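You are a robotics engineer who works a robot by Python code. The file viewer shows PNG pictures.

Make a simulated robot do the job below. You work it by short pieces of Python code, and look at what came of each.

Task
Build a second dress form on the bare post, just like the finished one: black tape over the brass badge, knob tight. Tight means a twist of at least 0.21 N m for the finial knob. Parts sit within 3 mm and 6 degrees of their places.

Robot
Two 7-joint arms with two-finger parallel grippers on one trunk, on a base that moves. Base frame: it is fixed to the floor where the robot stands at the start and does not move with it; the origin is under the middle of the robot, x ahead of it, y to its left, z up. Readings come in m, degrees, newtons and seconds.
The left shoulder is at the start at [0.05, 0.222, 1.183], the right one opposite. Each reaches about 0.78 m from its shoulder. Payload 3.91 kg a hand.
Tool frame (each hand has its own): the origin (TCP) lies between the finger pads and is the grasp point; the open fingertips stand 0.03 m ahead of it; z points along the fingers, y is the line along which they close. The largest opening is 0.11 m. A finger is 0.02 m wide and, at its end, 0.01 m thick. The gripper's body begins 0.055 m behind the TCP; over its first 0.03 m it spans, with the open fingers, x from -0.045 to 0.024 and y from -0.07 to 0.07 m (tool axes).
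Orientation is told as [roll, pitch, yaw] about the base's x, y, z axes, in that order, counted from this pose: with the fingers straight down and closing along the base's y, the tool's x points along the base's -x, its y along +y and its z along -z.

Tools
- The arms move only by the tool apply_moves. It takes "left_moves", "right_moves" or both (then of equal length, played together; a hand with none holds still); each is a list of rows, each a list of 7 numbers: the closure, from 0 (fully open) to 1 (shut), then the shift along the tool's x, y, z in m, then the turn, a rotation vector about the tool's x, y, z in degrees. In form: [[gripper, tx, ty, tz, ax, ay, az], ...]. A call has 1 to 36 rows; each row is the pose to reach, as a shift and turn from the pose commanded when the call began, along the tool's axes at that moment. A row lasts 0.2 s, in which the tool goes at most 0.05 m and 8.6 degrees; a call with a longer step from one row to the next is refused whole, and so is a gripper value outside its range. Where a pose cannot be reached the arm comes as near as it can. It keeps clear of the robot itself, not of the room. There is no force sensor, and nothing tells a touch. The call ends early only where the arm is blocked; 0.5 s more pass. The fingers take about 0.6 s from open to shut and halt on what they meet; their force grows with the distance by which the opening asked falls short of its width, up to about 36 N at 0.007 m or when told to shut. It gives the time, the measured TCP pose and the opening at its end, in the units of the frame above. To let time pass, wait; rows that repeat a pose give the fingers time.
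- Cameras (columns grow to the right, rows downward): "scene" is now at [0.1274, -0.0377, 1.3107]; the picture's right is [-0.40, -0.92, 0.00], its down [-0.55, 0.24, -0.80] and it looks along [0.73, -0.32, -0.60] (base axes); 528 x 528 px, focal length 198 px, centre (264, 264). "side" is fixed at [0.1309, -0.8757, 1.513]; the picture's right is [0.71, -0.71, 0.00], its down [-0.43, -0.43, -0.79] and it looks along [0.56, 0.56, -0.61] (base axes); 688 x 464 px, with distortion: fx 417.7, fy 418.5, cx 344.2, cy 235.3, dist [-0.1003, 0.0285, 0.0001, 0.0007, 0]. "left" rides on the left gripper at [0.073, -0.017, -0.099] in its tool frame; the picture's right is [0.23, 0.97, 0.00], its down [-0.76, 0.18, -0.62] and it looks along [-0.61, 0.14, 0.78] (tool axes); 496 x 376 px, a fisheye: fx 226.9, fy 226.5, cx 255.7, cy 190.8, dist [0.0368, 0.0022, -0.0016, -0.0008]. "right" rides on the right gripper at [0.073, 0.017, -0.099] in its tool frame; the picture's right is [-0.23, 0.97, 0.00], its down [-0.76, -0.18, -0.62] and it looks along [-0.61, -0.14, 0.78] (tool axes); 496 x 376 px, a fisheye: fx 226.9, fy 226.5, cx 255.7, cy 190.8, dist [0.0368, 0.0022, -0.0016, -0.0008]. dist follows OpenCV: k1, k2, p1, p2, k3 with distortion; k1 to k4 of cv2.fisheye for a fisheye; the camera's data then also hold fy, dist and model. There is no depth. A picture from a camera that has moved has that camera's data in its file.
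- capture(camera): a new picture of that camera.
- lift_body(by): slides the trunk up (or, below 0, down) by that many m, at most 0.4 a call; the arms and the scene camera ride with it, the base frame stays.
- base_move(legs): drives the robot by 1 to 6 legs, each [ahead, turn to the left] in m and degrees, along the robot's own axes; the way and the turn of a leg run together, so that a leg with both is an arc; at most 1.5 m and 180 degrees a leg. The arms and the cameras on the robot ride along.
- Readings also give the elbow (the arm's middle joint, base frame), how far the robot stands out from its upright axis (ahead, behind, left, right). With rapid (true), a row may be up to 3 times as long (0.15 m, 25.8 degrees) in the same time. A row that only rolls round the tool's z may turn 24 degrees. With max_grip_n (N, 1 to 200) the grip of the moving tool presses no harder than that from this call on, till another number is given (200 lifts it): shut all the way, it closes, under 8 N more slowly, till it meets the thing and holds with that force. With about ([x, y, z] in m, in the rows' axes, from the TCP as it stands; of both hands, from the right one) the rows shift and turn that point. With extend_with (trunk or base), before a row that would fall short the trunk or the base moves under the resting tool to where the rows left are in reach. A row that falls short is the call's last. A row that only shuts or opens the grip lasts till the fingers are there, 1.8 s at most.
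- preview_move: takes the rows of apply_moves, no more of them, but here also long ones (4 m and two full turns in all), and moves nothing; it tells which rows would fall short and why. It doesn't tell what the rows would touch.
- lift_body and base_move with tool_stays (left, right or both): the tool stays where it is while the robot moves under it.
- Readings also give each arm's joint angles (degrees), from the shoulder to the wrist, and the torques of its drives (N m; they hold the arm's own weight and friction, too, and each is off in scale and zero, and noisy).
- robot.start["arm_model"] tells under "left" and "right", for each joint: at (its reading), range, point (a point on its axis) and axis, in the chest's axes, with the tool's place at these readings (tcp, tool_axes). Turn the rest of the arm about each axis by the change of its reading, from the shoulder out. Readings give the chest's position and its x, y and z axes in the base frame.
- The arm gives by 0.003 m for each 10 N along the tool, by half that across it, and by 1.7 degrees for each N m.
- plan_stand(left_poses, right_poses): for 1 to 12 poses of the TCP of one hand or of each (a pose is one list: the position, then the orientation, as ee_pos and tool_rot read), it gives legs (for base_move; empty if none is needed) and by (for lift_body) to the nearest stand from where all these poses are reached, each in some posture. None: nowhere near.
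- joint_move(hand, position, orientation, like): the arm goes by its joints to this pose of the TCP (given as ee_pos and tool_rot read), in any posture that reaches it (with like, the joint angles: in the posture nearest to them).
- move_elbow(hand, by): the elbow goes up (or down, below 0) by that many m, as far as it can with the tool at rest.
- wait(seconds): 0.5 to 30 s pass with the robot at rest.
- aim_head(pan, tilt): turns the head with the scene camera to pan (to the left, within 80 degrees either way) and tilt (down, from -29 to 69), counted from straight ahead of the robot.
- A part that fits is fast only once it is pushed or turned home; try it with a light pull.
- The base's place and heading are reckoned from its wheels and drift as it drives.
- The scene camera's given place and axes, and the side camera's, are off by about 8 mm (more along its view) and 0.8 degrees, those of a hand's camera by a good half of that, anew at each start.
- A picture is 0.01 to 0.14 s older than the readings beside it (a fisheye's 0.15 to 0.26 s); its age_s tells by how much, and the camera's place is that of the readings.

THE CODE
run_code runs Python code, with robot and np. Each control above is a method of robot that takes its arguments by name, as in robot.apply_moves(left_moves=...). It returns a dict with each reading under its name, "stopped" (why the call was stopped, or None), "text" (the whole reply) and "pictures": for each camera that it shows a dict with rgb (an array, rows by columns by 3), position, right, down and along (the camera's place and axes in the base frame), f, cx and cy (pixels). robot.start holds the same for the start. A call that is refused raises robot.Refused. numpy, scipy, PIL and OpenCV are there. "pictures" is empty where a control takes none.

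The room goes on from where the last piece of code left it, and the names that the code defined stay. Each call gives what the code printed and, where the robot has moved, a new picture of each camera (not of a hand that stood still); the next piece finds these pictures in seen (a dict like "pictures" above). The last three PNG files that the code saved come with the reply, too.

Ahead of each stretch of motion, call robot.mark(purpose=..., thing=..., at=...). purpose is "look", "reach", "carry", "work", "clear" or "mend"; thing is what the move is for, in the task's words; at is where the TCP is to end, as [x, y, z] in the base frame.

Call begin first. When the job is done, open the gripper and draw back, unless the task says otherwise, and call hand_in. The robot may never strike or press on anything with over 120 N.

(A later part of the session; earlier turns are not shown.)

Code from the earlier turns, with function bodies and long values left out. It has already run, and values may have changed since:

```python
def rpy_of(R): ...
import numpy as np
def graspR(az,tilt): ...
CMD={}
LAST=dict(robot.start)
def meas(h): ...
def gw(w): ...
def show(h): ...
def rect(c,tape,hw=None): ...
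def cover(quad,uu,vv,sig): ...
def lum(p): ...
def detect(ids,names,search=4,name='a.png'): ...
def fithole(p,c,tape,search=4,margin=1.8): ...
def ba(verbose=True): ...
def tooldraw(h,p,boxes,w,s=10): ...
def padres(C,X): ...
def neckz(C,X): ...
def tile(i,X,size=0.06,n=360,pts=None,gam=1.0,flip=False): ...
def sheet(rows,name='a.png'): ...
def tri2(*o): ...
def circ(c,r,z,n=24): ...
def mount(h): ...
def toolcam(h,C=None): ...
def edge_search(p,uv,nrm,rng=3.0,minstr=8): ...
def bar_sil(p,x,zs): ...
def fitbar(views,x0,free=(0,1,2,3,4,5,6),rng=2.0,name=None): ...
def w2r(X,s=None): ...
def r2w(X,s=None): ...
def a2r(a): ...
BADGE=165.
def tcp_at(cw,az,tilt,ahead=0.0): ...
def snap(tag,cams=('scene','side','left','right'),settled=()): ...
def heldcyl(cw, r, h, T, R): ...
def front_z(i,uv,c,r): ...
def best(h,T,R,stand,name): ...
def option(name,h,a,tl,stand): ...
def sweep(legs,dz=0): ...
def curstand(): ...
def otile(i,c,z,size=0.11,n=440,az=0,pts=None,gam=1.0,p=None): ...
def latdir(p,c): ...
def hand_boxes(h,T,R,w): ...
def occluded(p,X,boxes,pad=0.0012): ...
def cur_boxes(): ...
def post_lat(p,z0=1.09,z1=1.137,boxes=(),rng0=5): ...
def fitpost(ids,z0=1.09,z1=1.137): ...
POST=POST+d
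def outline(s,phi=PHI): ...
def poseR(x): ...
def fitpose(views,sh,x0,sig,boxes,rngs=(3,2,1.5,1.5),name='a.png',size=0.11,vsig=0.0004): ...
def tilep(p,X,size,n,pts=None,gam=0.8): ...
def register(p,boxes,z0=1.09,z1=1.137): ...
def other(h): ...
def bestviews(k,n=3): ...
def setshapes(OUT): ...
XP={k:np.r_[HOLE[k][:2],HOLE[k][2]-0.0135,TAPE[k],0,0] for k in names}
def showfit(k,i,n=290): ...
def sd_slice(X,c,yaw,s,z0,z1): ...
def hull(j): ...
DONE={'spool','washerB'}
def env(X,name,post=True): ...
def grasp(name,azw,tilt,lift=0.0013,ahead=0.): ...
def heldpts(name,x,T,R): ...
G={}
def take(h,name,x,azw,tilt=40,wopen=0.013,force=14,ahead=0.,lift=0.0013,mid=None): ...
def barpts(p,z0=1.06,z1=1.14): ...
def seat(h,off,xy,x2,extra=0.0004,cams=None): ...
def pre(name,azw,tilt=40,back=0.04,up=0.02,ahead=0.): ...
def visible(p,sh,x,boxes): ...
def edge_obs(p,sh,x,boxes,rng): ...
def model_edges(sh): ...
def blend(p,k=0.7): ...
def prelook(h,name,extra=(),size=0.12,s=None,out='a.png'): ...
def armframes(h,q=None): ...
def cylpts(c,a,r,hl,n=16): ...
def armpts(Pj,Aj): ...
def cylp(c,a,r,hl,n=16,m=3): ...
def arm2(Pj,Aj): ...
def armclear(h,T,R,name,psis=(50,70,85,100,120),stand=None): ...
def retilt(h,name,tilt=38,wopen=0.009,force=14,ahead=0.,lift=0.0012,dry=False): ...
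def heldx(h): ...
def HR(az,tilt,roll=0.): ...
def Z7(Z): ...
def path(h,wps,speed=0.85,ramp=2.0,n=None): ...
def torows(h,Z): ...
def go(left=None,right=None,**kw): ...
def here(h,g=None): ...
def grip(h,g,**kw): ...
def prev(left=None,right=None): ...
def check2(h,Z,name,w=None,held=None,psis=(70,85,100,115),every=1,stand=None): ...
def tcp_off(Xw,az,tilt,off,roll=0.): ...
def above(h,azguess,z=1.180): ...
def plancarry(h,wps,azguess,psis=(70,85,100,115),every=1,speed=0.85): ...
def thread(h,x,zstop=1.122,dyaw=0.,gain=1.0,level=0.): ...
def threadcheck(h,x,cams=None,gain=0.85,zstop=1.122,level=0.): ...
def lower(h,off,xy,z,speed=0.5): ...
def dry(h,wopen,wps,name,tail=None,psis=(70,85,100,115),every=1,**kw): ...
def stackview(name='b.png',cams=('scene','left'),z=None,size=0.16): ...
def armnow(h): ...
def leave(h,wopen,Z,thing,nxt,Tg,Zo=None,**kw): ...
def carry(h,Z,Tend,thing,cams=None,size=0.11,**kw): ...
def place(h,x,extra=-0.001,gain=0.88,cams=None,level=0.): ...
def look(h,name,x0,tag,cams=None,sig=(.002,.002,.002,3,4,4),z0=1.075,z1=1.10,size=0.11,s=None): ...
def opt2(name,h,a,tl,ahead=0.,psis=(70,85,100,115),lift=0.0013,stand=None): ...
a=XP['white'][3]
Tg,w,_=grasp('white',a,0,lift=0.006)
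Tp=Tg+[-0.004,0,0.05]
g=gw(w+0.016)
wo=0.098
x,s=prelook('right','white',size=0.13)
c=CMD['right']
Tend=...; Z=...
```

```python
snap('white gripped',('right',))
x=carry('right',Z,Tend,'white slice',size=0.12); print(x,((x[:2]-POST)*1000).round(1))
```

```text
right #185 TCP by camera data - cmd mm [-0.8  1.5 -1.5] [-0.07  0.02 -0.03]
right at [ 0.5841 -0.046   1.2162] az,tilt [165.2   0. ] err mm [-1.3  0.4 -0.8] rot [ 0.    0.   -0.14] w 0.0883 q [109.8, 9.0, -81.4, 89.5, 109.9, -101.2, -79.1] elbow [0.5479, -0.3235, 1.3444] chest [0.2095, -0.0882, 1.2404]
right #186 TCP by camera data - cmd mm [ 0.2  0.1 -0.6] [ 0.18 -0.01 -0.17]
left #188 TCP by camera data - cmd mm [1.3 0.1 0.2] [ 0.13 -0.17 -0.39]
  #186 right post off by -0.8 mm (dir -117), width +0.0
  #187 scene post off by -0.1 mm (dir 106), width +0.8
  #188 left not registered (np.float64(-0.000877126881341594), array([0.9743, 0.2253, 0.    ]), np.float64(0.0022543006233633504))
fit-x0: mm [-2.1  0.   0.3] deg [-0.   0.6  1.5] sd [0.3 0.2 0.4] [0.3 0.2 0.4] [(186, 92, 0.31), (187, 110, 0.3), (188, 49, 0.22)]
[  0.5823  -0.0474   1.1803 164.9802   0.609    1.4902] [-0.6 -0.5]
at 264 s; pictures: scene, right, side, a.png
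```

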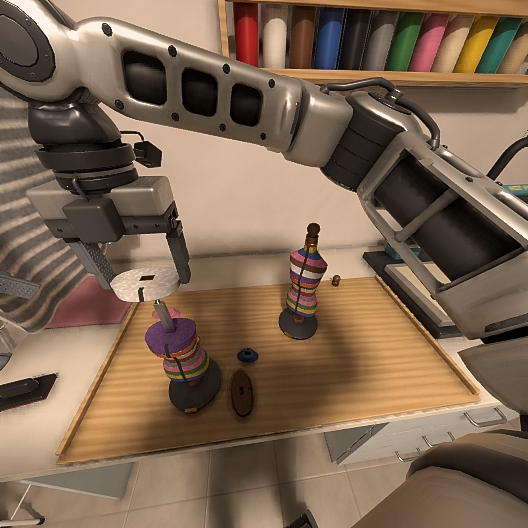

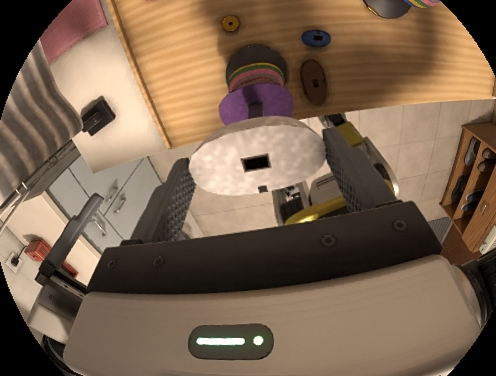

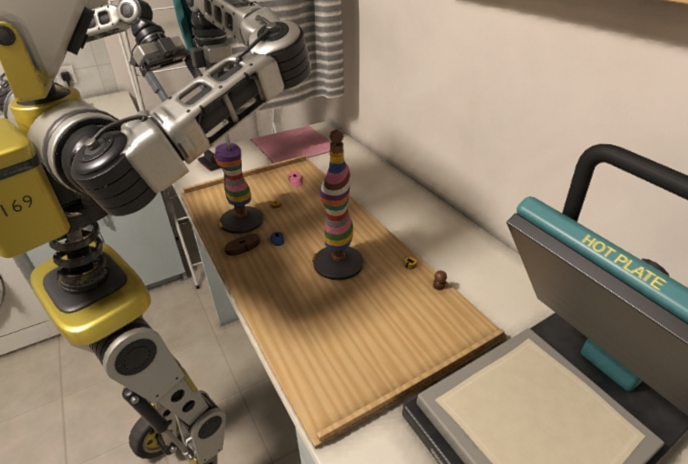

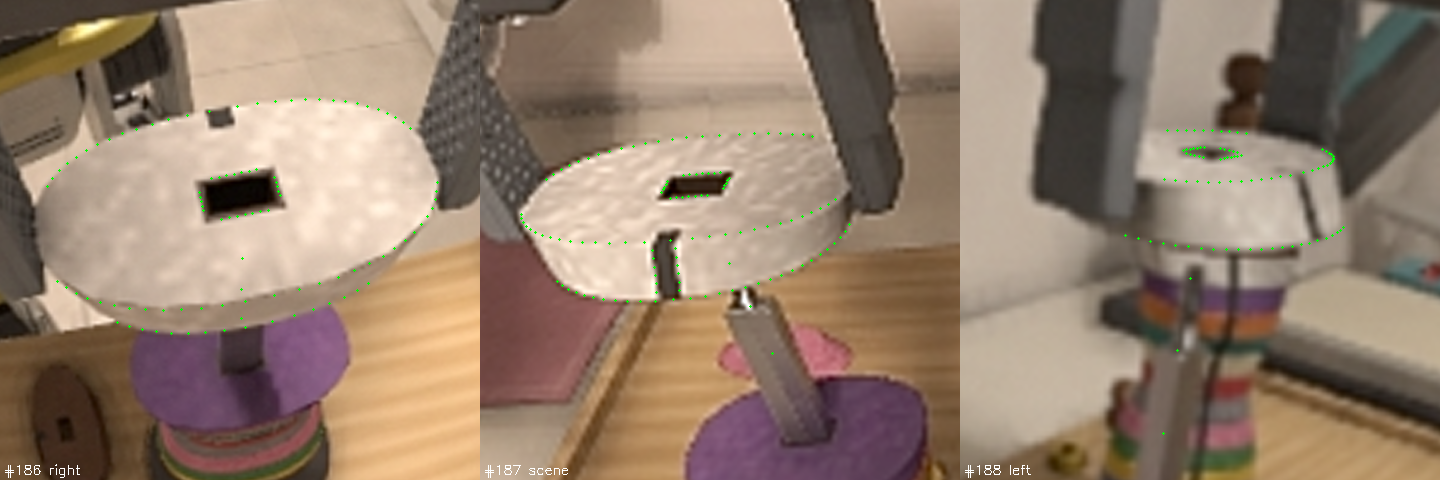

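```python
x[:2]=POST+[-0.0001,-0.0005]
off,xy,x2=place('right',x,extra=0.0005)
DONE.add('white')
for a in (81.7,-98.3): opt2('brown','right',a,0,psis=(85,100),lift=0.002)
for a in (65,-115): opt2('blueS','right',a,0,psis=(85,100),lift=0.001)
```

```text
right at [ 0.5842 -0.0458  1.1591] az,tilt [165.1   0.1] err mm [-1.3  0.2  0.3] rot [ 0.03  0.1  -0.26] w 0.0883 q [104.7, 10.2, -85.8, 94.5, 105.3, -95.4, -77.5] elbow [0.5523, -0.3318, 1.3154] chest [0.208, -0.0879, 1.2399]
right #189 TCP by camera data - cmd mm [-0.5  0.6  0.9] [ 0.26  0.14 -0.09]
left #191 TCP by camera data - cmd mm [ 0.8 -0.   0.4] [ 0.13 -0.2  -0.39]
  #189 right not registered (np.float64(nan), array([-0.4609, -0.8875,  0.    ]), np.float64(nan))
  #190 scene post off by 2.3 mm (dir 106), width -0.0
  #191 left post off by -1.7 mm (dir 13), width +1.8
fit-x0: mm [ 0.7 -1.6  0.6] deg [-0.1  0.5  0.9] sd [0.3 0.2 0.4] [0.3 0.3 0.4] [(189, 90, 0.3), (190, 113, 0.25), (191, 65, 0.25)]
in [  0.5836  -0.0485   1.1226 164.9283   0.4766   0.9215] [ 0.7 -1.6]
right at [ 0.5843 -0.0454  1.1136] az,tilt [165.2   0.1] err mm [-0.9 -0.1  0.5] rot [ 0.03  0.1  -0.16] w 0.0883 q [100.6, 10.9, -89.8, 97.4, 100.8, -90.7, -76.4] elbow [0.5577, -0.3362, 1.296] chest [0.2069, -0.0885, 1.2419]
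right #192 TCP by camera data - cmd mm [-0.7 -1.6  0.1] [ 0.17  0.22 -0.16]
fit-x0: mm [-1.1 -0.5  1.6] deg [-0.1 -0.1 -0.2] sd [0.6 0.5 0.6] [0.3 0.4 0.5] [(192, 90, 0.27), (193, 109, 0.3)]
seat [  0.5818  -0.0474   1.0774 164.8646  -0.1087  -0.2312]
{'wrist': {'post': 109, 'ref': 279}, 'fore': {'post': 113, 'ref': 92}, 'elbow': {'post': 256, 'ref': 72}, 'upper': {'post': 260, 'ref': 113}}
===== brown right 81.7 > -15 tilt 0 w 0.0892
pick [ 0.524 -0.141  0.903] hand [('blueS', 8), ('stack', 13), ('pbase', 35)]
  psi85 mg27 wrist/stack 21 q=[70, 29, -100, 116, 65, -81, 12]
  psi100 mg27 wrist/stack 19 q=[83, 25, -114, 116, 72, -69, 16]
above [ 0.585 -0.046  1.212] hand [('post', 44), ('stack', 91), ('towel', 174)]
  psi85 mg6 elbow/ref 80 q=[102, 8, -73, 90, 102, -108, 103]
  psi100 mg17 elbow/ref 139 q=[112, 9, -86, 90, 112, -98, 100]
seat [ 0.585 -0.046  1.121] hand [('stack', 6), ('post', 10), ('pbase', 151)]
  psi85 mg15 elbow/ref 36 q=[93, 10, -80, 97, 94, -100, 104]
  psi100 mg26 elbow/ref 92 q=[104, 11, -92, 97, 104, -89, 103]
===== brown right -98.3 > 165 tilt 0 w 0.0892
pick [ 0.524 -0.141  0.903] hand [('stack', -6), ('post', 5), ('blueS', 8)]
  psi85 mg3 wrist/stack 21 q=[70, 29, -100, 116, 65, -81, -168]
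  psi100 mg8 wrist/stack 19 q=[83, 25, -114, 116, 72, -69, -164]
above [ 0.585 -0.046  1.212] hand [('post', 44), ('stack', 91), ('towel', 174)]
  psi85 mg6 elbow/ref 80 q=[102, 8, -73, 90, 102, -108, -77]
  psi100 mg17 elbow/ref 139 q=[112, 9, -86, 90, 112, -98, -80]
seat [ 0.585 -0.046  1.121] hand [('stack', 6), ('post', 10), ('pbase', 151)]
  psi85 mg15 elbow/ref 36 q=[93, 10, -80, 97, 94, -100, -76]
  psi100 mg26 elbow/ref 92 q=[104, 11, -92, 97, 104, -89, -77]
===== blueS right 65 > -105 tilt 0 w 0.0322
pick [ 0.601 -0.178  0.902] hand [('brown', 7), ('stack', 29), ('pbase', 50)]
  psi85 mg34 fore/ref 9 q=[69, 34, -93, 105, 69, -80, 10]
  psi100 mg37 fore/ref 13 q=[82, 31, -110, 105, 77, -69, 14]
above [ 0.586 -0.046  1.211] hand [('post', 19), ('stack', 90), ('towel', 121)]
  psi85 mg4 elbow/ref 80 q=[102, 8, -73, 90, 102, -108, -167]
  psi100 mg1 elbow/ref 138 q=[112, 9, -86, 90, 112, -98, -170]
seat [ 0.586 -0.046  1.147] hand [('post', 17), ('stack', 26), ('towel', 121)]
  psi85 mg6 elbow/ref 47 q=[95, 9, -78, 95, 97, -102, -166]
  psi100 mg3 elbow/ref 106 q=[106, 11, -90, 95, 106, -91, -168]
===== blueS right -115 > 75 tilt 0 w 0.0322
pick [ 0.601 -0.178  0.902] hand [('brown', 7), ('stack', 42), ('pbase', 51)]
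  psi85 mg2 fore/ref 9 q=[69, 34, -93, 105, 69, -80, -170]
  psi100 mg6 fore/ref 13 q=[82, 31, -110, 105, 77, -69, -166]
above [ 0.586 -0.046  1.211] hand [('post', 19), ('stack', 90), ('towel', 185)]
  psi85 mg7 elbow/ref 80 q=[102, 8, -73, 90, 102, -108, 13]
  psi100 mg17 elbow/ref 138 q=[112, 9, -86, 90, 112, -98, 10]
seat [ 0.586 -0.046  1.147] hand [('post', 17), ('stack', 26), ('pbase', 175)]
  psi85 mg12 elbow/ref 47 q=[95, 9, -78, 95, 97, -102, 14]
  psi100 mg23 elbow/ref 106 q=[106, 11, -90, 95, 106, -91, 12]
at 267 s; pictures: scene, right, side, b.png, a.png
```

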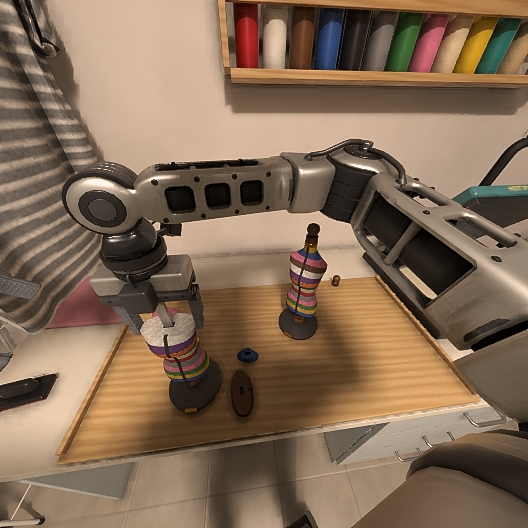

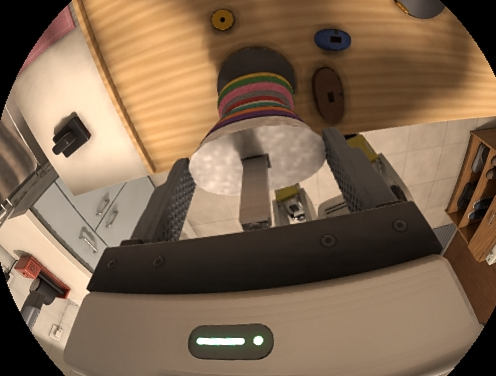

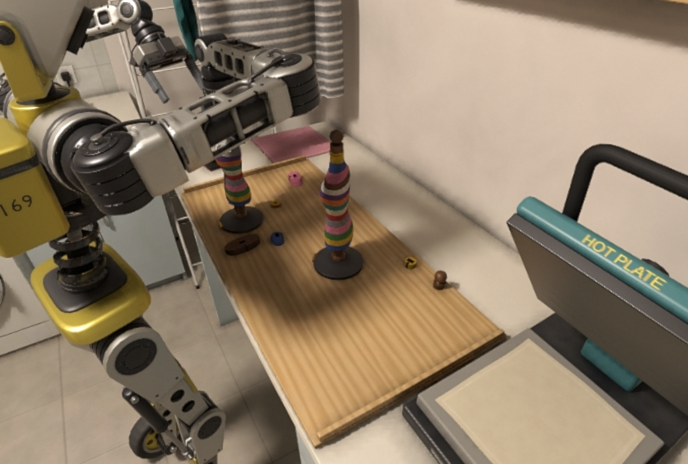

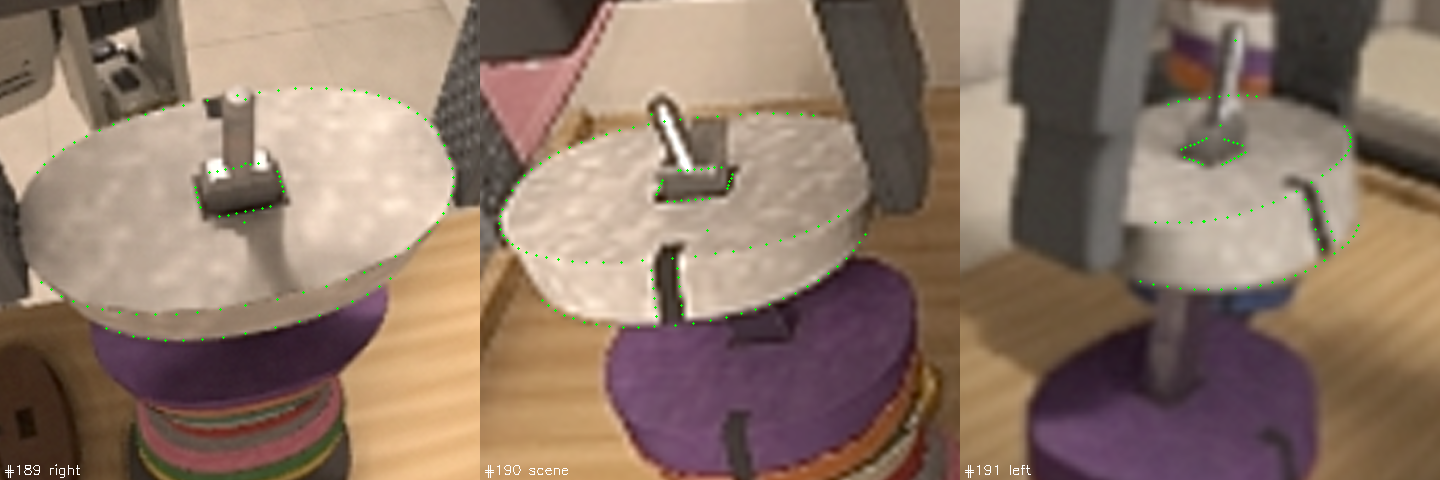

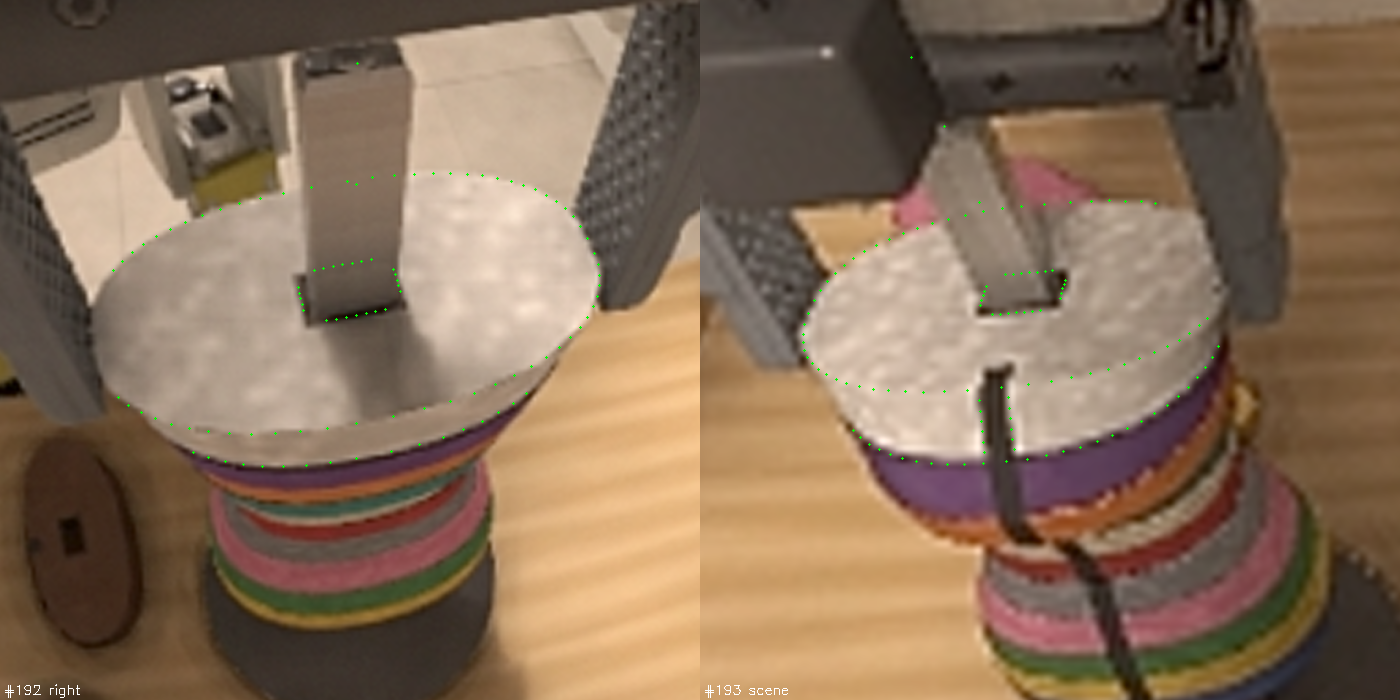

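```python
opt2('brown','right',81.7,15,psis=(85,100),lift=0.002,ahead=-0.002)
st=np.array(curstand())
for dz in (-0.06,-0.10,-0.14):
    s2=st+[0,0,0,dz]; print('trunk',dz); opt2('pinkS','left',62.6,0,psis=(70,100,120),lift=0.001,stand=tuple(s2))
Tg=grasp('pinkS',62.6,0,lift=0.001)[0]
print(robot.plan_stand(left_poses=[list(Tg)+list(rpy_of(graspR(62.6,0)))])['text'])
print({k:v for k,v in LAST.items() if 'out' in k or 'base' in k or 'trunk' in k or 'body' in k})
```

```text
===== brown right 81.7 > -15 tilt 15 w 0.0892
pick [ 0.524 -0.139  0.904] hand [('blueS', 9), ('pbase', 26), ('stack', 27)]
  psi85 mg22 fore/ref 51 q=[66, 39, -98, 122, 60, -66, 8]
  psi100 mg22 fore/ref 39 q=[82, 35, -115, 122, 63, -54, 15]
above [ 0.586 -0.047  1.213] hand [('post', 44), ('stack', 90), ('towel', 175)]
  psi85 mg2 elbow/ref 78 q=[101, 5, -72, 97, 89, -113, 108]
  psi100 mg13 elbow/ref 136 q=[112, 8, -83, 97, 98, -101, 107]
seat [ 0.586 -0.047  1.122] hand [('stack', 7), ('post', 12), ('pbase', 150)]
  psi85 mg9 elbow/ref 36 q=[92, 8, -80, 104, 80, -105, 111]
  psi100 mg21 elbow/ref 91 q=[104, 8, -91, 104, 90, -93, 112]
trunk -0.06
===== pinkS left 62.6 > 75 tilt 0 w 0.0398
pick [0.822 0.018 0.902] hand [('towel', 64), ('rim', 70), ('washerS', 107)]
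UNREACH
above [ 0.586 -0.046  1.211] hand [('post', 22), ('stack', 90), ('towel', 185)]
  psi70 mg-8 fore/towel 67 q=[99, 11, -57, 90, 101, -124, 158]
  psi100 mg11 fore/towel 95 q=[119, 18, -84, 90, 118, -104, 150]
  psi120 mg23 fore/towel 121 q=[134, 17, -103, 90, 131, -92, 142]
seat [ 0.586 -0.046  1.134] hand [('stack', 13), ('post', 21), ('pbase', 161)]
  psi70 mg-2 fore/towel 64 q=[89, 15, -62, 100, 94, -118, 159]
  psi100 mg18 fore/towel 84 q=[112, 20, -89, 100, 112, -95, 153]
  psi120 mg25 fore/towel 108 q=[128, 18, -107, 100, 125, -82, 146]
trunk -0.1
===== pinkS left 62.6 > 75 tilt 0 w 0.0398
pick [0.822 0.018 0.902] hand [('towel', 64), ('rim', 70), ('washerS', 107)]
UNREACH
above [ 0.586 -0.046  1.211] hand [('post', 22), ('stack', 90), ('towel', 185)]
  psi70 mg-12 fore/towel 73 q=[104, 9, -55, 84, 102, -127, 156]
  psi100 mg6 fore/towel 102 q=[123, 16, -82, 84, 121, -108, 148]
  psi120 mg17 fore/towel 128 q=[136, 16, -101, 84, 134, -98, 140]
seat [ 0.586 -0.046  1.134] hand [('stack', 13), ('post', 21), ('pbase', 161)]
  psi70 mg-6 fore/towel 64 q=[94, 13, -59, 95, 98, -121, 159]
  psi100 mg15 fore/towel 89 q=[116, 19, -86, 95, 116, -100, 152]
  psi120 mg28 fore/towel 115 q=[131, 18, -105, 95, 128, -87, 144]
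trunk -0.14
===== pinkS left 62.6 > 75 tilt 0 w 0.0398
pick [0.822 0.018 0.902] hand [('towel', 64), ('rim', 70), ('washerS', 107)]
  psi70 mg13 fore/towel 60 q=[86, -6, -71, 16, 70, -92, 82]
  psi100 mg13 fore/towel 58 q=[90, -6, -100, 16, 100, -88, 82]
  psi120 mg13 fore/towel 62 q=[93, -7, -120, 16, 120, -85, 81]
above [ 0.586 -0.046  1.211] hand [('post', 22), ('stack', 90), ('towel', 185)]
  psi70 mg-15 fore/towel 82 q=[109, 6, -54, 76, 103, -130, 154]
  psi100 mg1 fore/towel 110 q=[126, 13, -81, 76, 122, -113, 145]
  psi120 mg11 fore/towel 135 q=[138, 13, -99, 76, 135, -104, 137]
seat [ 0.586 -0.046  1.134] hand [('stack', 13), ('post', 21), ('pbase', 161)]
  psi70 mg-9 fore/towel 67 q=[99, 11, -57, 90, 101, -124, 158]
  psi100 mg11 fore/towel 95 q=[119, 18, -84, 90, 119, -104, 150]
  psi120 mg22 fore/towel 122 q=[134, 17, -103, 90, 131, -92, 142]
legs: [[0.0, -30.0]]
by: -0.1
{'trunk travel left (down, up)': [-0.482, 0.0], 'stands out': [0.469, 0.293, 0.562, 0.306], "left joints allow a turn about the tool's z of": [140.0, -220.0], "right joints allow a turn about the tool's z of": [280.0, -90.0]}
at 267 s; pictures: scene, side
```

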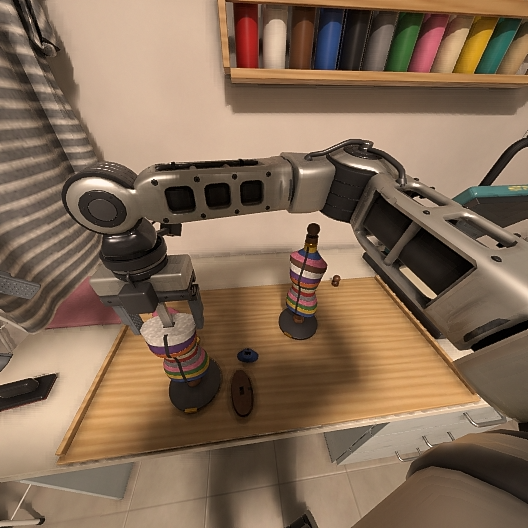

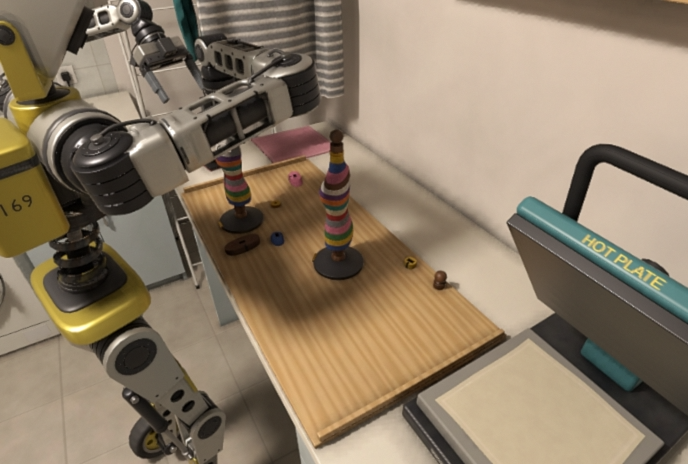

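```python
c=CMD['right']; a=XP['brown'][3]+180; Tg,w,_=grasp('brown',a,13,lift=0.002,ahead=-0.002); R=graspR(a2r(a),13); Tp=Tg-0.05*R[:,2]+[0,-0.003,0]; g=gw(w+0.014); print(Tp,Tg,w)
wo=0.104
Z=dry('right',wo,[(c['T']+[-0.004,0.001,0.028],c['az'],0,gw(wo)),((0.515,-0.06,1.15),152,3,g),((0.495,-0.14,1.08),108,9,g),((0.515,-0.158,0.995),86,12,g),(Tp,a2r(a),13,g)],'brown',tail=[np.r_[Tg+0.4*(Tp-Tg),a2r(a),13,g],np.r_[Tg,a2r(a),13,g]],speed=0.8)
```

```text
[ 0.5228 -0.1533  0.9521] [ 0.5244 -0.1391  0.9033] 0.08922416023970398
 0 [ 0.585 -0.045  1.121]  165  0 stack 6 post 10 tab 219 | q4 96 q6 -88 q7 -77 mg [ 4 15 26 32] arm [ 35  36  92 116]
 1 [ 0.58  -0.044  1.142]  165  0 stack 22 post 31 tab 241 | q4 96 q6 -90 q7 -77 mg [ 2 13 24 32] arm [ 39  45 104 137]
 2 [ 0.544 -0.051  1.148]  159  1 stack 27 post 37 tab 247 | q4 103 q6 -90 q7 -65 mg [ 1 13 25 34] arm [ 37  47 110 142]
 3 [ 0.518 -0.058  1.15 ]  153  2 stack 31 post 41 tab 248 | q4 109 q6 -88 q7 -55 mg [ 2 14 26 35] arm [ 34  48 114 145]
 4 [ 0.511 -0.067  1.149]  147  3 stack 29 post 36 tab 247 | q4 112 q6 -87 q7 -48 mg [ 3 15 27 32] arm [ 32  49 115 145]
 5 [ 0.506 -0.079  1.144]  140  4 stack 22 post 27 tab 242 | q4 115 q6 -85 q7 -42 mg [ 4 17 29 29] arm [ 33  49 115 142]
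 6 [ 0.502 -0.092  1.135]  134  5 stack 13 post 25 tab 233 | q4 118 q6 -83 q7 -36 mg [ 6 19 25 25] arm [ 33  51 114 139]
 7 [ 0.499 -0.106  1.124]  128  6 stack 3 post 32 tab 222 | q4 122 q6 -81 q7 -30 mg [ 7 21 22 22] arm [ 38  57 113 137]
 8 [ 0.497 -0.119  1.111]  121  7 stack 10 post 42 tab 209 | q4 125 q6 -79 q7 -24 mg [ 9 18 18 18] arm [ 40  61 109 134]
 9 [ 0.495 -0.13   1.097]  115  8 stack 13 post 50 tab 195 | q4 128 q6 -76 q7 -18 mg [11 15 15 15] arm [ 47  65 104 133]
10 [ 0.495 -0.139  1.082]  108  8 stack 23 post 61 tab 180 | q4 130 q6 -74 q7 -12 mg [13 13 13 13] arm [ 53  69  99 132]
11 [ 0.497 -0.146  1.065]  102  9 stack 36 post 70 tab 163 | q4 132 q6 -71 q7 -6 mg [12 12 12 12] arm [ 56  72  93 123]
12 [ 0.502 -0.152  1.044]   96 10 stack 40 post 75 tab 142 | q4 132 q6 -69 q7 0 mg [11 11 11 11] arm [ 59  76  84 109]
13 [ 0.51  -0.157  1.017]   89 11 stack 40 post 77 tab 114 | q4 132 q6 -66 q7 4 mg [12 12 12 12] arm [64 77 76 91]
14 [ 0.518 -0.157  0.981]   84 12 stack 47 blueS 66 tab 79 | q4 130 q6 -62 q7 10 mg [14 14 14 14] arm [66 63 72 71]
15 [ 0.522 -0.154  0.959]   82 12 blueS 44 stack 50 tab 57 | q4 128 q6 -60 q7 12 mg [16 16 16 16] arm [66 57 68 62]
16 [ 0.523 -0.153  0.952]   81 13 blueS 36 stack 47 tab 49 | q4 127 q6 -60 q7 13 mg [17 17 17 17] arm [67 56 64 59]
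17 [ 0.524 -0.145  0.923]   81 13 blueS 11 stack 32 tab 20 | q4 123 q6 -57 q7 14 mg [20 20 20 19] arm [68 51 47 49]
18 [ 0.524 -0.139  0.903]   81 13 blueS 8 stack 25 tab 1 | q4 121 q6 -56 q7 15 mg [23 23 23 18] arm [69 48 38 43]
19 rows: every row is in reach
at 267 s; pictures: scene, side
```

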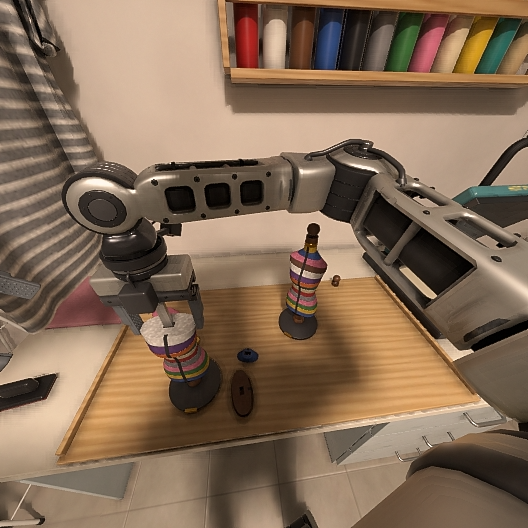

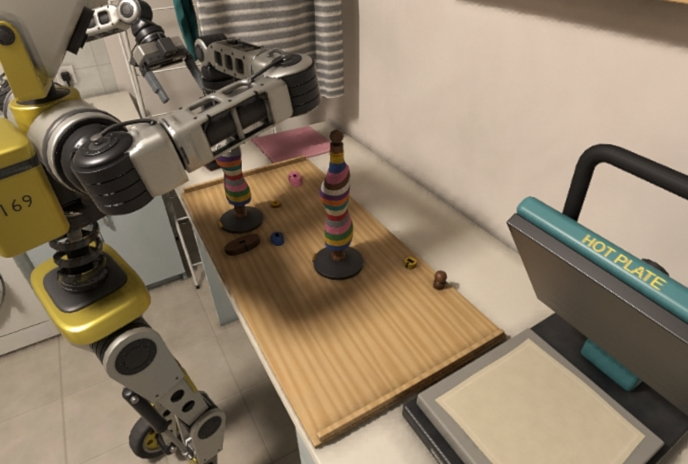

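```python
Z=dry('right',wo,[(c['T']+[-0.004,0.001,0.028],c['az'],0,gw(wo)),((0.505,-0.06,1.155),154,3,g),((0.482,-0.15,1.10),112,9,g),((0.512,-0.163,1.0),86,12,g),(Tp,a2r(a),13,g)],'brown',tail=[np.r_[Tg,a2r(a),13,g]],speed=0.8)
```

```text
0 [ 0.585 -0.045  1.121]  165  0 stack 6 post 10 tab 220 | q4 96 q6 -88 q7 -77 mg [ 4 15 26 32] arm [ 35  36  92 116]
 1 [ 0.579 -0.044  1.143]  165  0 stack 23 post 32 tab 242 | q4 96 q6 -90 q7 -77 mg [ 2 13 24 32] arm [ 39  45 104 138]
 2 [ 0.542 -0.05   1.151]  161  1 stack 31 post 39 tab 250 | q4 103 q6 -90 q7 -66 mg [ 1 13 24 34] arm [ 38  48 112 146]
 3 [ 0.508 -0.058  1.155]  155  2 stack 41 post 52 tab 253 | q4 110 q6 -89 q7 -55 mg [ 1 14 26 33] arm [ 36  49 117 151]
 4 [ 0.499 -0.071  1.154]  148  4 stack 38 post 46 tab 252 | q4 114 q6 -87 q7 -48 mg [ 3 15 27 30] arm [ 32  51 119 152]
 5 [ 0.493 -0.086  1.148]  141  5 stack 31 post 39 tab 246 | q4 118 q6 -85 q7 -41 mg [ 4 17 26 26] arm [ 32  54 120 151]
 6 [ 0.488 -0.104  1.141]  135  6 stack 24 post 41 tab 239 | q4 122 q6 -83 q7 -35 mg [ 6 19 22 22] arm [ 34  59 122 151]
 7 [ 0.485 -0.121  1.131]  128  6 stack 23 post 52 tab 229 | q4 126 q6 -81 q7 -29 mg [ 7 18 18 18] arm [ 45  69 123 152]
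 8 [ 0.483 -0.135  1.12 ]  122  7 stack 31 post 62 tab 217 | q4 129 q6 -79 q7 -24 mg [ 9 14 14 14] arm [ 52  76 121 154]
 9 [ 0.482 -0.146  1.107]  115  8 stack 35 post 71 tab 205 | q4 132 q6 -76 q7 -18 mg [11 11 11 11] arm [ 59  80 118 155]
10 [ 0.483 -0.152  1.093]  108  9 stack 41 post 78 tab 190 | q4 134 q6 -74 q7 -12 mg [10 10 10 10] arm [ 65  82 113 146]
11 [ 0.488 -0.157  1.074]  102 10 stack 48 post 84 tab 172 | q4 135 q6 -72 q7 -6 mg [9 9 9 9] arm [ 66  82 104 132]
12 [ 0.496 -0.16   1.05 ]   95 10 stack 53 post 85 tab 148 | q4 135 q6 -69 q7 0 mg [9 9 9 9] arm [ 66  83  93 115]
13 [ 0.507 -0.163  1.019]   88 11 stack 47 post 84 tab 116 | q4 133 q6 -66 q7 5 mg [10 10 10 10] arm [69 80 81 94]
14 [ 0.516 -0.161  0.982]   83 12 stack 51 blueS 66 tab 79 | q4 130 q6 -62 q7 10 mg [13 13 13 13] arm [68 65 74 73]
15 [ 0.521 -0.155  0.959]   82 12 blueS 44 stack 50 tab 57 | q4 128 q6 -60 q7 12 mg [16 16 16 16] arm [67 58 68 62]
16 [ 0.523 -0.153  0.952]   81 13 blueS 36 stack 47 tab 49 | q4 127 q6 -60 q7 13 mg [17 17 17 17] arm [67 56 64 59]
17 [ 0.524 -0.139  0.903]   81 13 blueS 8 stack 25 tab 1 | q4 121 q6 -56 q7 15 mg [23 23 23 18] arm [69 48 38 43]
18 rows: every row is in reach
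at 267 s; pictures: scene, side
```

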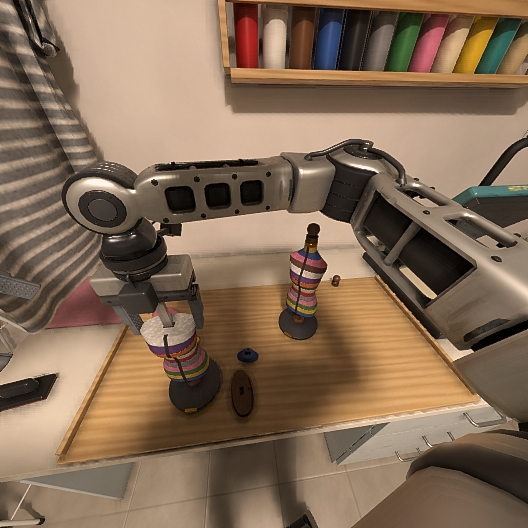

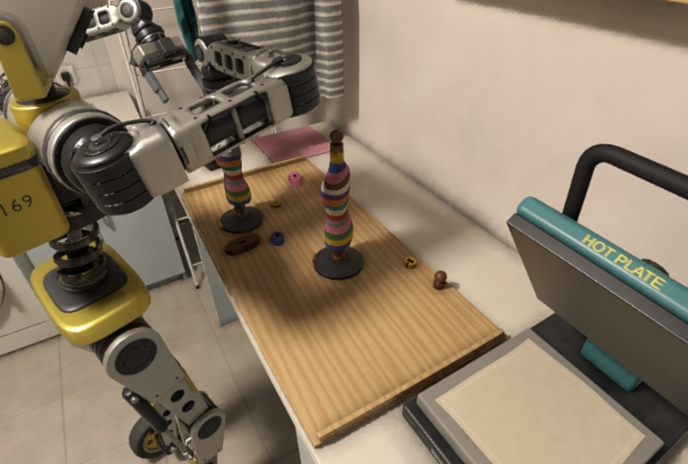

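```python
leave('right',wo,Z,'white slice','brown slice',Tg)
x,s=prelook('right','brown',size=0.13); print(x,XP['brown']); armnow('right')
stackview(size=0.2);
```

```text
right at [ 0.5848 -0.047   1.113 ] az,tilt [165.1   0.1] err mm [-0.4 -1.7 -0.1] rot [ 0.03  0.1  -0.26] w 0.1045 q [100.6, 10.9, -89.8, 97.4, 100.7, -90.7, -76.4] elbow [0.5577, -0.3362, 1.296] chest [0.2071, -0.0885, 1.2419]
right at [ 0.5223 -0.1526  0.9518] az,tilt [81.6 13.2] err mm [-0.5  0.7 -0.3] rot [ 0.2  -0.03 -0.13] w 0.1034 q [82.9, 39.6, -106.6, 127.9, 69.5, -64.2, 12.5] elbow [0.5125, -0.4742, 1.211] chest [0.2087, -0.0871, 1.2428]
right #194 TCP by camera data - cmd mm [ 0.3  1.  -1. ] [ 0.14 -0.08 -0.1 ]
fit-x0: mm [-0.6 -0.4 -0. ] deg [0.1 0.  0. ] sd [0.7 0.7 0.3] [0.3 0.2 0.2] [(194, 90, 0.2)]
[  0.5216  -0.1414   0.8708 -98.2452   0.0252   0.0279] [  0.5222  -0.141    0.8709 -98.3119   0.       0.    ]
{'wrist': {'post': 111, 'ref': 131}, 'fore': {'post': 156, 'ref': 56}, 'elbow': {'post': 380, 'ref': 116}, 'upper': {'post': 350, 'ref': 135}}
left #196 TCP by camera data - cmd mm [1.2 0.1 0.3] [ 0.13 -0.18 -0.38]
at 271 s; pictures: scene, right, side, a.png, b.png
```

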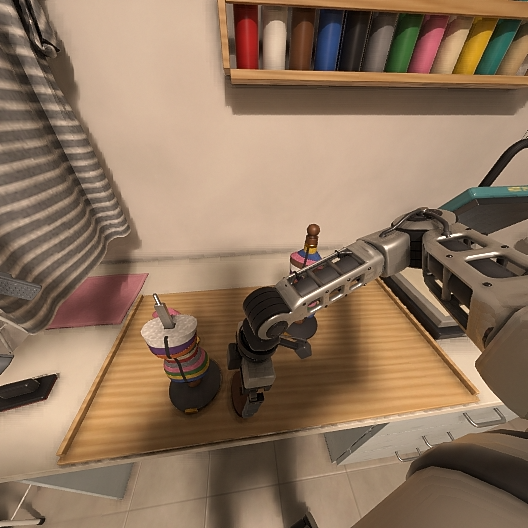

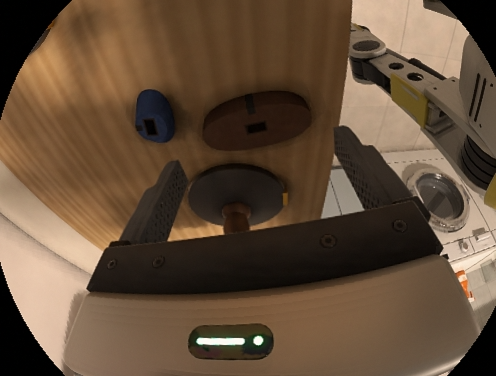

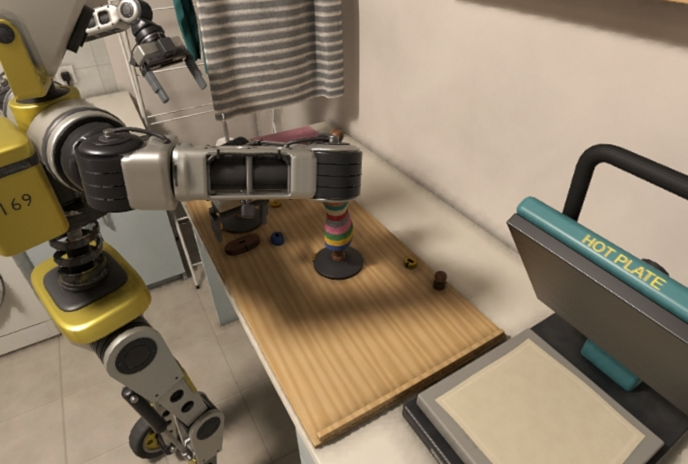

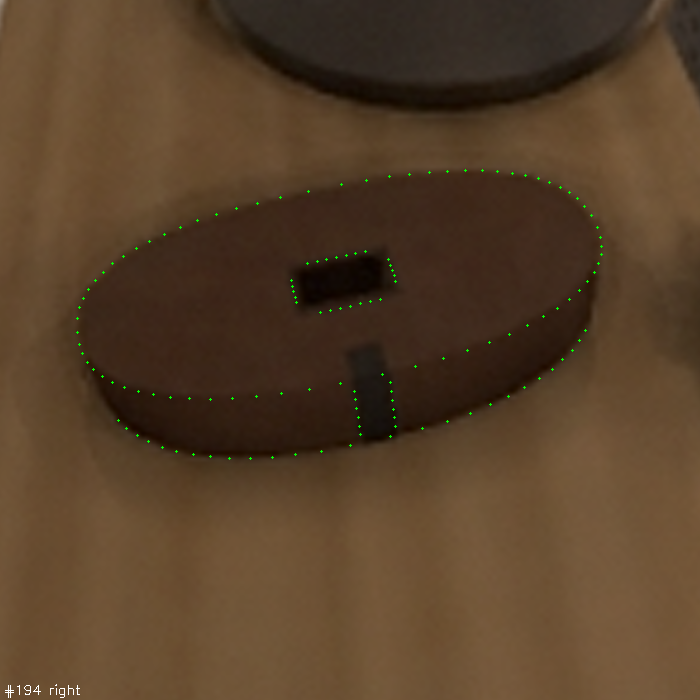

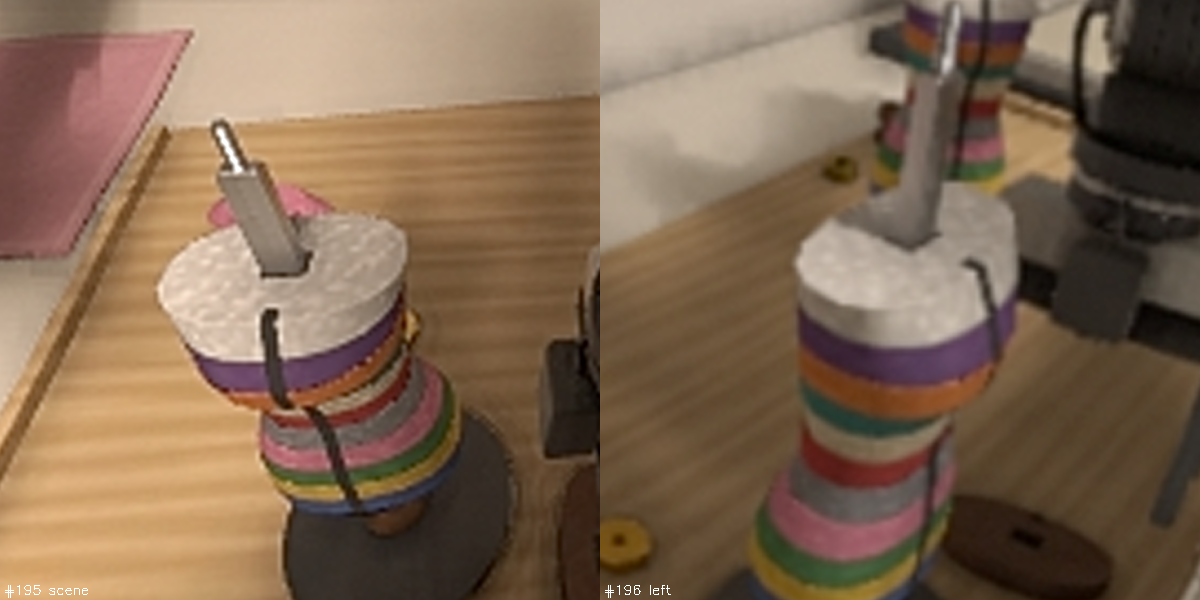

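```python
take('right','brown',x,x[3]+180,tilt=13,wopen=0.011,force=14,lift=0.002,ahead=-0.003,mid=-0.02*R[:,2])
c=CMD['right']
Z,Tend=plancarry('right',[(c['T']-0.04*c['R'][:,2],c['az'],13,1),((0.515,-0.165,1.07),66,13,1),((0.535,-0.13,1.205),28,13,1)],-15,speed=0.85)
```

```text
right at [ 0.5234 -0.1373  0.9037] az,tilt [81.7 13. ] err mm [-0.8  1.   0.4] rot [-0.  -0.  -0.1] w 0.1003 q [77.5, 34.8, -110.3, 121.8, 62.6, -60.4, 14.3] elbow [0.5198, -0.4547, 1.1787] chest [0.2087, -0.0872, 1.2424]
right at [ 0.5233 -0.1372  0.9037] az,tilt [81.7 13. ] err mm [-0.9  1.1  0.4] rot [-0.  -0.  -0.1] w 0.089 q [77.5, 34.8, -110.3, 121.8, 62.6, -60.4, 14.2] elbow [0.5198, -0.4547, 1.1787] chest [0.2086, -0.0872, 1.2424]
expected width 0.0892
 0 [ 0.524 -0.14   0.91 ]   81 13 blueS 17 stack 26 tab 7 held:blueS 26 | q4 122 q6 -56 q7 15 mg [22 22 22 18] arm [68 48 40 43]
 1 [ 0.523 -0.145  0.929]   81 13 blueS 21 stack 33 tab 27 held:blueS 27 | q4 124 q6 -58 q7 14 mg [19 19 19 19] arm [67 51 50 49]
 2 [ 0.522 -0.151  0.962]   81 13 stack 46 blueS 48 tab 59 held:blueS 51 | q4 128 q6 -60 q7 14 mg [15 15 15 15] arm [65 56 67 61]
 3 [ 0.519 -0.158  1.001]   77 13 stack 49 post 84 tab 99 held:stack 61 | q4 132 q6 -64 q7 18 mg [11 11 11 11] arm [68 71 74 82]
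 4 [ 0.516 -0.163  1.041]   71 13 stack 58 post 94 tab 138 held:stack 74 | q4 135 q6 -67 q7 24 mg [8 8 8 8] arm [ 69  83  89 108]
 5 [ 0.515 -0.165  1.079]   64 13 stack 80 post 98 tab 176 held:stack 75 | q4 136 q6 -71 q7 31 mg [7 7 7 7] arm [ 77  88 110 135]
 6 [ 0.517 -0.162  1.115]   57 13 stack 82 post 100 tab 212 held:stack 67 | q4 135 q6 -74 q7 37 mg [8 8 8 8] arm [ 74  97 131 160]
 7 [ 0.52  -0.156  1.146]   50 13 stack 77 post 101 tab 244 held:stack 65 | q4 133 q6 -78 q7 44 mg [ 9 11 11 11] arm [ 67 107 150 183]
 8 [ 0.524 -0.149  1.173]   43 13 stack 81 post 93 tab 270 held:stack 71 | q4 129 q6 -82 q7 51 mg [ 5 14 14 14] arm [ 63 115 164 201]
 9 [ 0.529 -0.141  1.193]   36 13 post 82 stack 87 tab 290 held:post 79 | q4 126 q6 -86 q7 58 mg [ 2 16 18 18] arm [ 53 113 173 214]
10 [ 0.534 -0.132  1.204]   29 13 post 68 stack 92 tab 301 held:post 69 | q4 123 q6 -88 q7 65 mg [ 0 13 21 21] arm [ 45 110 172 221]
11 [ 0.539 -0.123  1.207]   22 13 post 54 stack 90 tab 304 held:post 57 | q4 120 q6 -90 q7 72 mg [-2 11 23 23] arm [ 37 103 167 222]
12 [ 0.546 -0.113  1.209]   16 13 post 39 stack 89 tab 306 held:post 43 | q4 118 q6 -92 q7 79 mg [-4  9 22 26] arm [ 32  95 162 216]
13 [ 0.553 -0.1    1.21 ]    9 13 post 26 stack 88 tab 307 held:post 28 | q4 114 q6 -94 q7 86 mg [-5  8 20 30] arm [ 29  88 156 211]
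14 [ 0.562 -0.086  1.211]    2 13 post 19 stack 89 tab 309 held:post 15 | q4 110 q6 -96 q7 92 mg [-6  6 18 30] arm [ 33  81 150 207]
15 [ 0.571 -0.071  1.212]   -4 13 post 23 stack 90 tab 309 held:post 14 | q4 105 q6 -98 q7 98 mg [-7  5 17 28] arm [ 41  78 145 203]
16 [ 0.58  -0.058  1.212]  -10 13 post 33 stack 90 tab 310 held:post 21 | q4 100 q6 -99 q7 102 mg [-8  4 15 27] arm [ 51  76 140 200]
17 [ 0.585 -0.05   1.212]  -13 13 post 41 stack 90 tab 310 held:post 24 | q4 97 q6 -100 q7 105 mg [-8  3 15 26] arm [ 58  77 137 198]
18 [ 0.587 -0.047  1.212]  -14 13 post 44 stack 90 tab 310 held:post 24 | q4 96 q6 -100 q7 106 mg [-8  3 14 25] arm [ 61  78 137 197]
 0 [ 0.587 -0.047  1.162]  -14 13 post 37 stack 40 tab 260 | q4 101 q6 -96 q7 108 mg [-4  7 19 30] arm [ 44  53 113 156]
 1 [ 0.587 -0.047  1.149]  -14 13 stack 27 post 37 tab 247 | q4 101 q6 -94 q7 109 mg [-3  8 20 31] arm [ 41  46 106 143]
 2 [ 0.587 -0.047  1.136]  -14 13 stack 14 post 25 tab 233 | q4 102 q6 -93 q7 110 mg [-2  9 21 31] arm [ 39  40  99 130]
 3 [ 0.587 -0.047  1.123]  -14 13 stack 0 post 12 tab 220 | q4 103 q6 -92 q7 110 mg [-1 11 22 31] arm [ 39  35  92 118]
23 rows: every row is in reach
at 274 s; pictures: scene, right, side
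```

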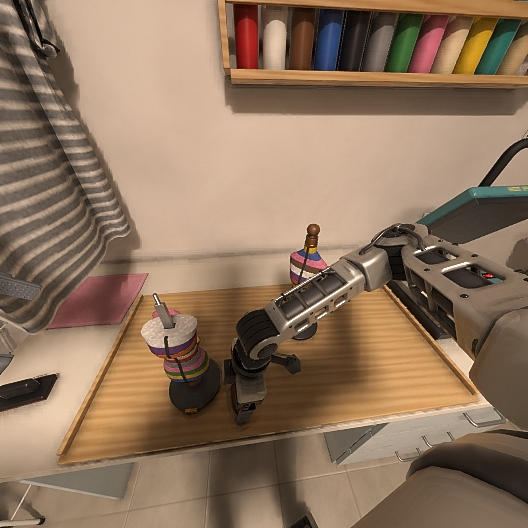

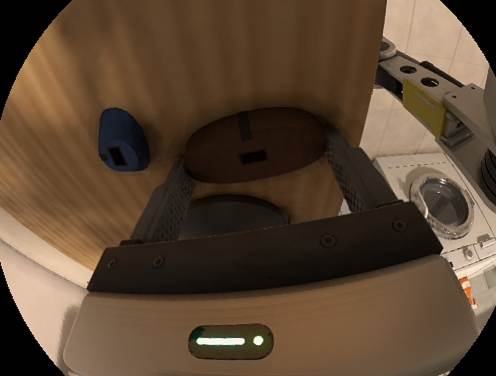

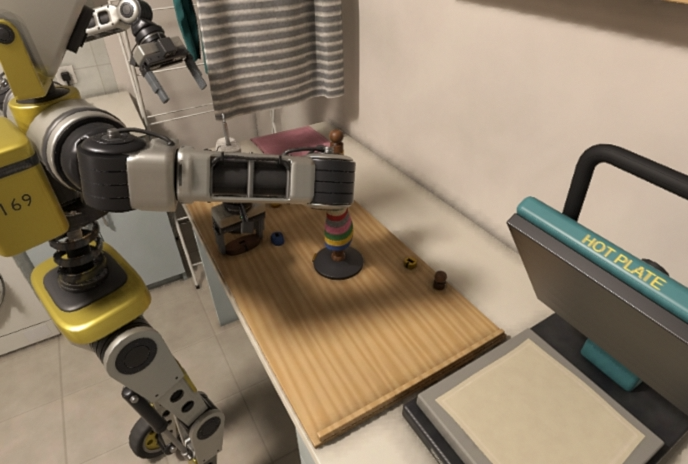

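```python
snap('brown gripped',('right',))
def carry(h,Z,Tend,thing,cams=None,size=0.11,z0=1.10,z1=1.137,**kw):
    robot.mark(purpose='carry',thing=thing,at=list(Tend)); go(**{h:Z},**kw)
    return look(h,G[h]['name'],np.r_[POST+[0.0005,-0.0005],1.180,BADGE,0,0],'above',cams,z0=z0,z1=z1,size=size)
x=carry('right',Z,Tend,'brown slice',size=0.12); print(x,((x[:2]-POST)*1000).round(1))
```

```text
right #197 TCP by camera data - cmd mm [-1.2 -1.3 -0.4] [ 0.06 -0.12  0.05]
right at [ 0.5865 -0.0461  1.2121] az,tilt [-14.8  12.8] err mm [-0.6  0.8 -0.4] rot [0.15 0.17 0.15] w 0.0889 q [122.2, 8.4, -94.0, 96.3, 109.2, -90.6, 103.1] elbow [0.5218, -0.3228, 1.3971] chest [0.2093, -0.0882, 1.2401]
right #198 TCP by camera data - cmd mm [ 1.5  0.7 -1.5] [ 0.08 -0.    0.23]
left #200 TCP by camera data - cmd mm [1.3 0.1 0.2] [ 0.13 -0.17 -0.39]
  #198 right post off by 1.3 mm (dir 63), width +1.2
  #199 scene not registered (np.float64(0.0013150550907994655), array([-0.2861,  0.9582,  0.    ]), np.float64(-0.0021021334659452363))
  #200 left not registered (np.float64(-0.0006663255302776164), array([0.9743, 0.2253, 0.    ]), np.float64(0.002189837106460524))
fit-x0: mm [ 0.1  0.3 -0.9] deg [0.6 0.5 0.7] sd [0.5 0.3 0.4] [0.3 0.2 0.4] [(198, 90, 0.3), (199, 95, 0.15), (200, 41, 0.21)]
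[  0.5835  -0.0471   1.1791 165.5873   0.4891   0.7255] [ 0.6 -0.2]
at 278 s; pictures: scene, right, side, a.png
```

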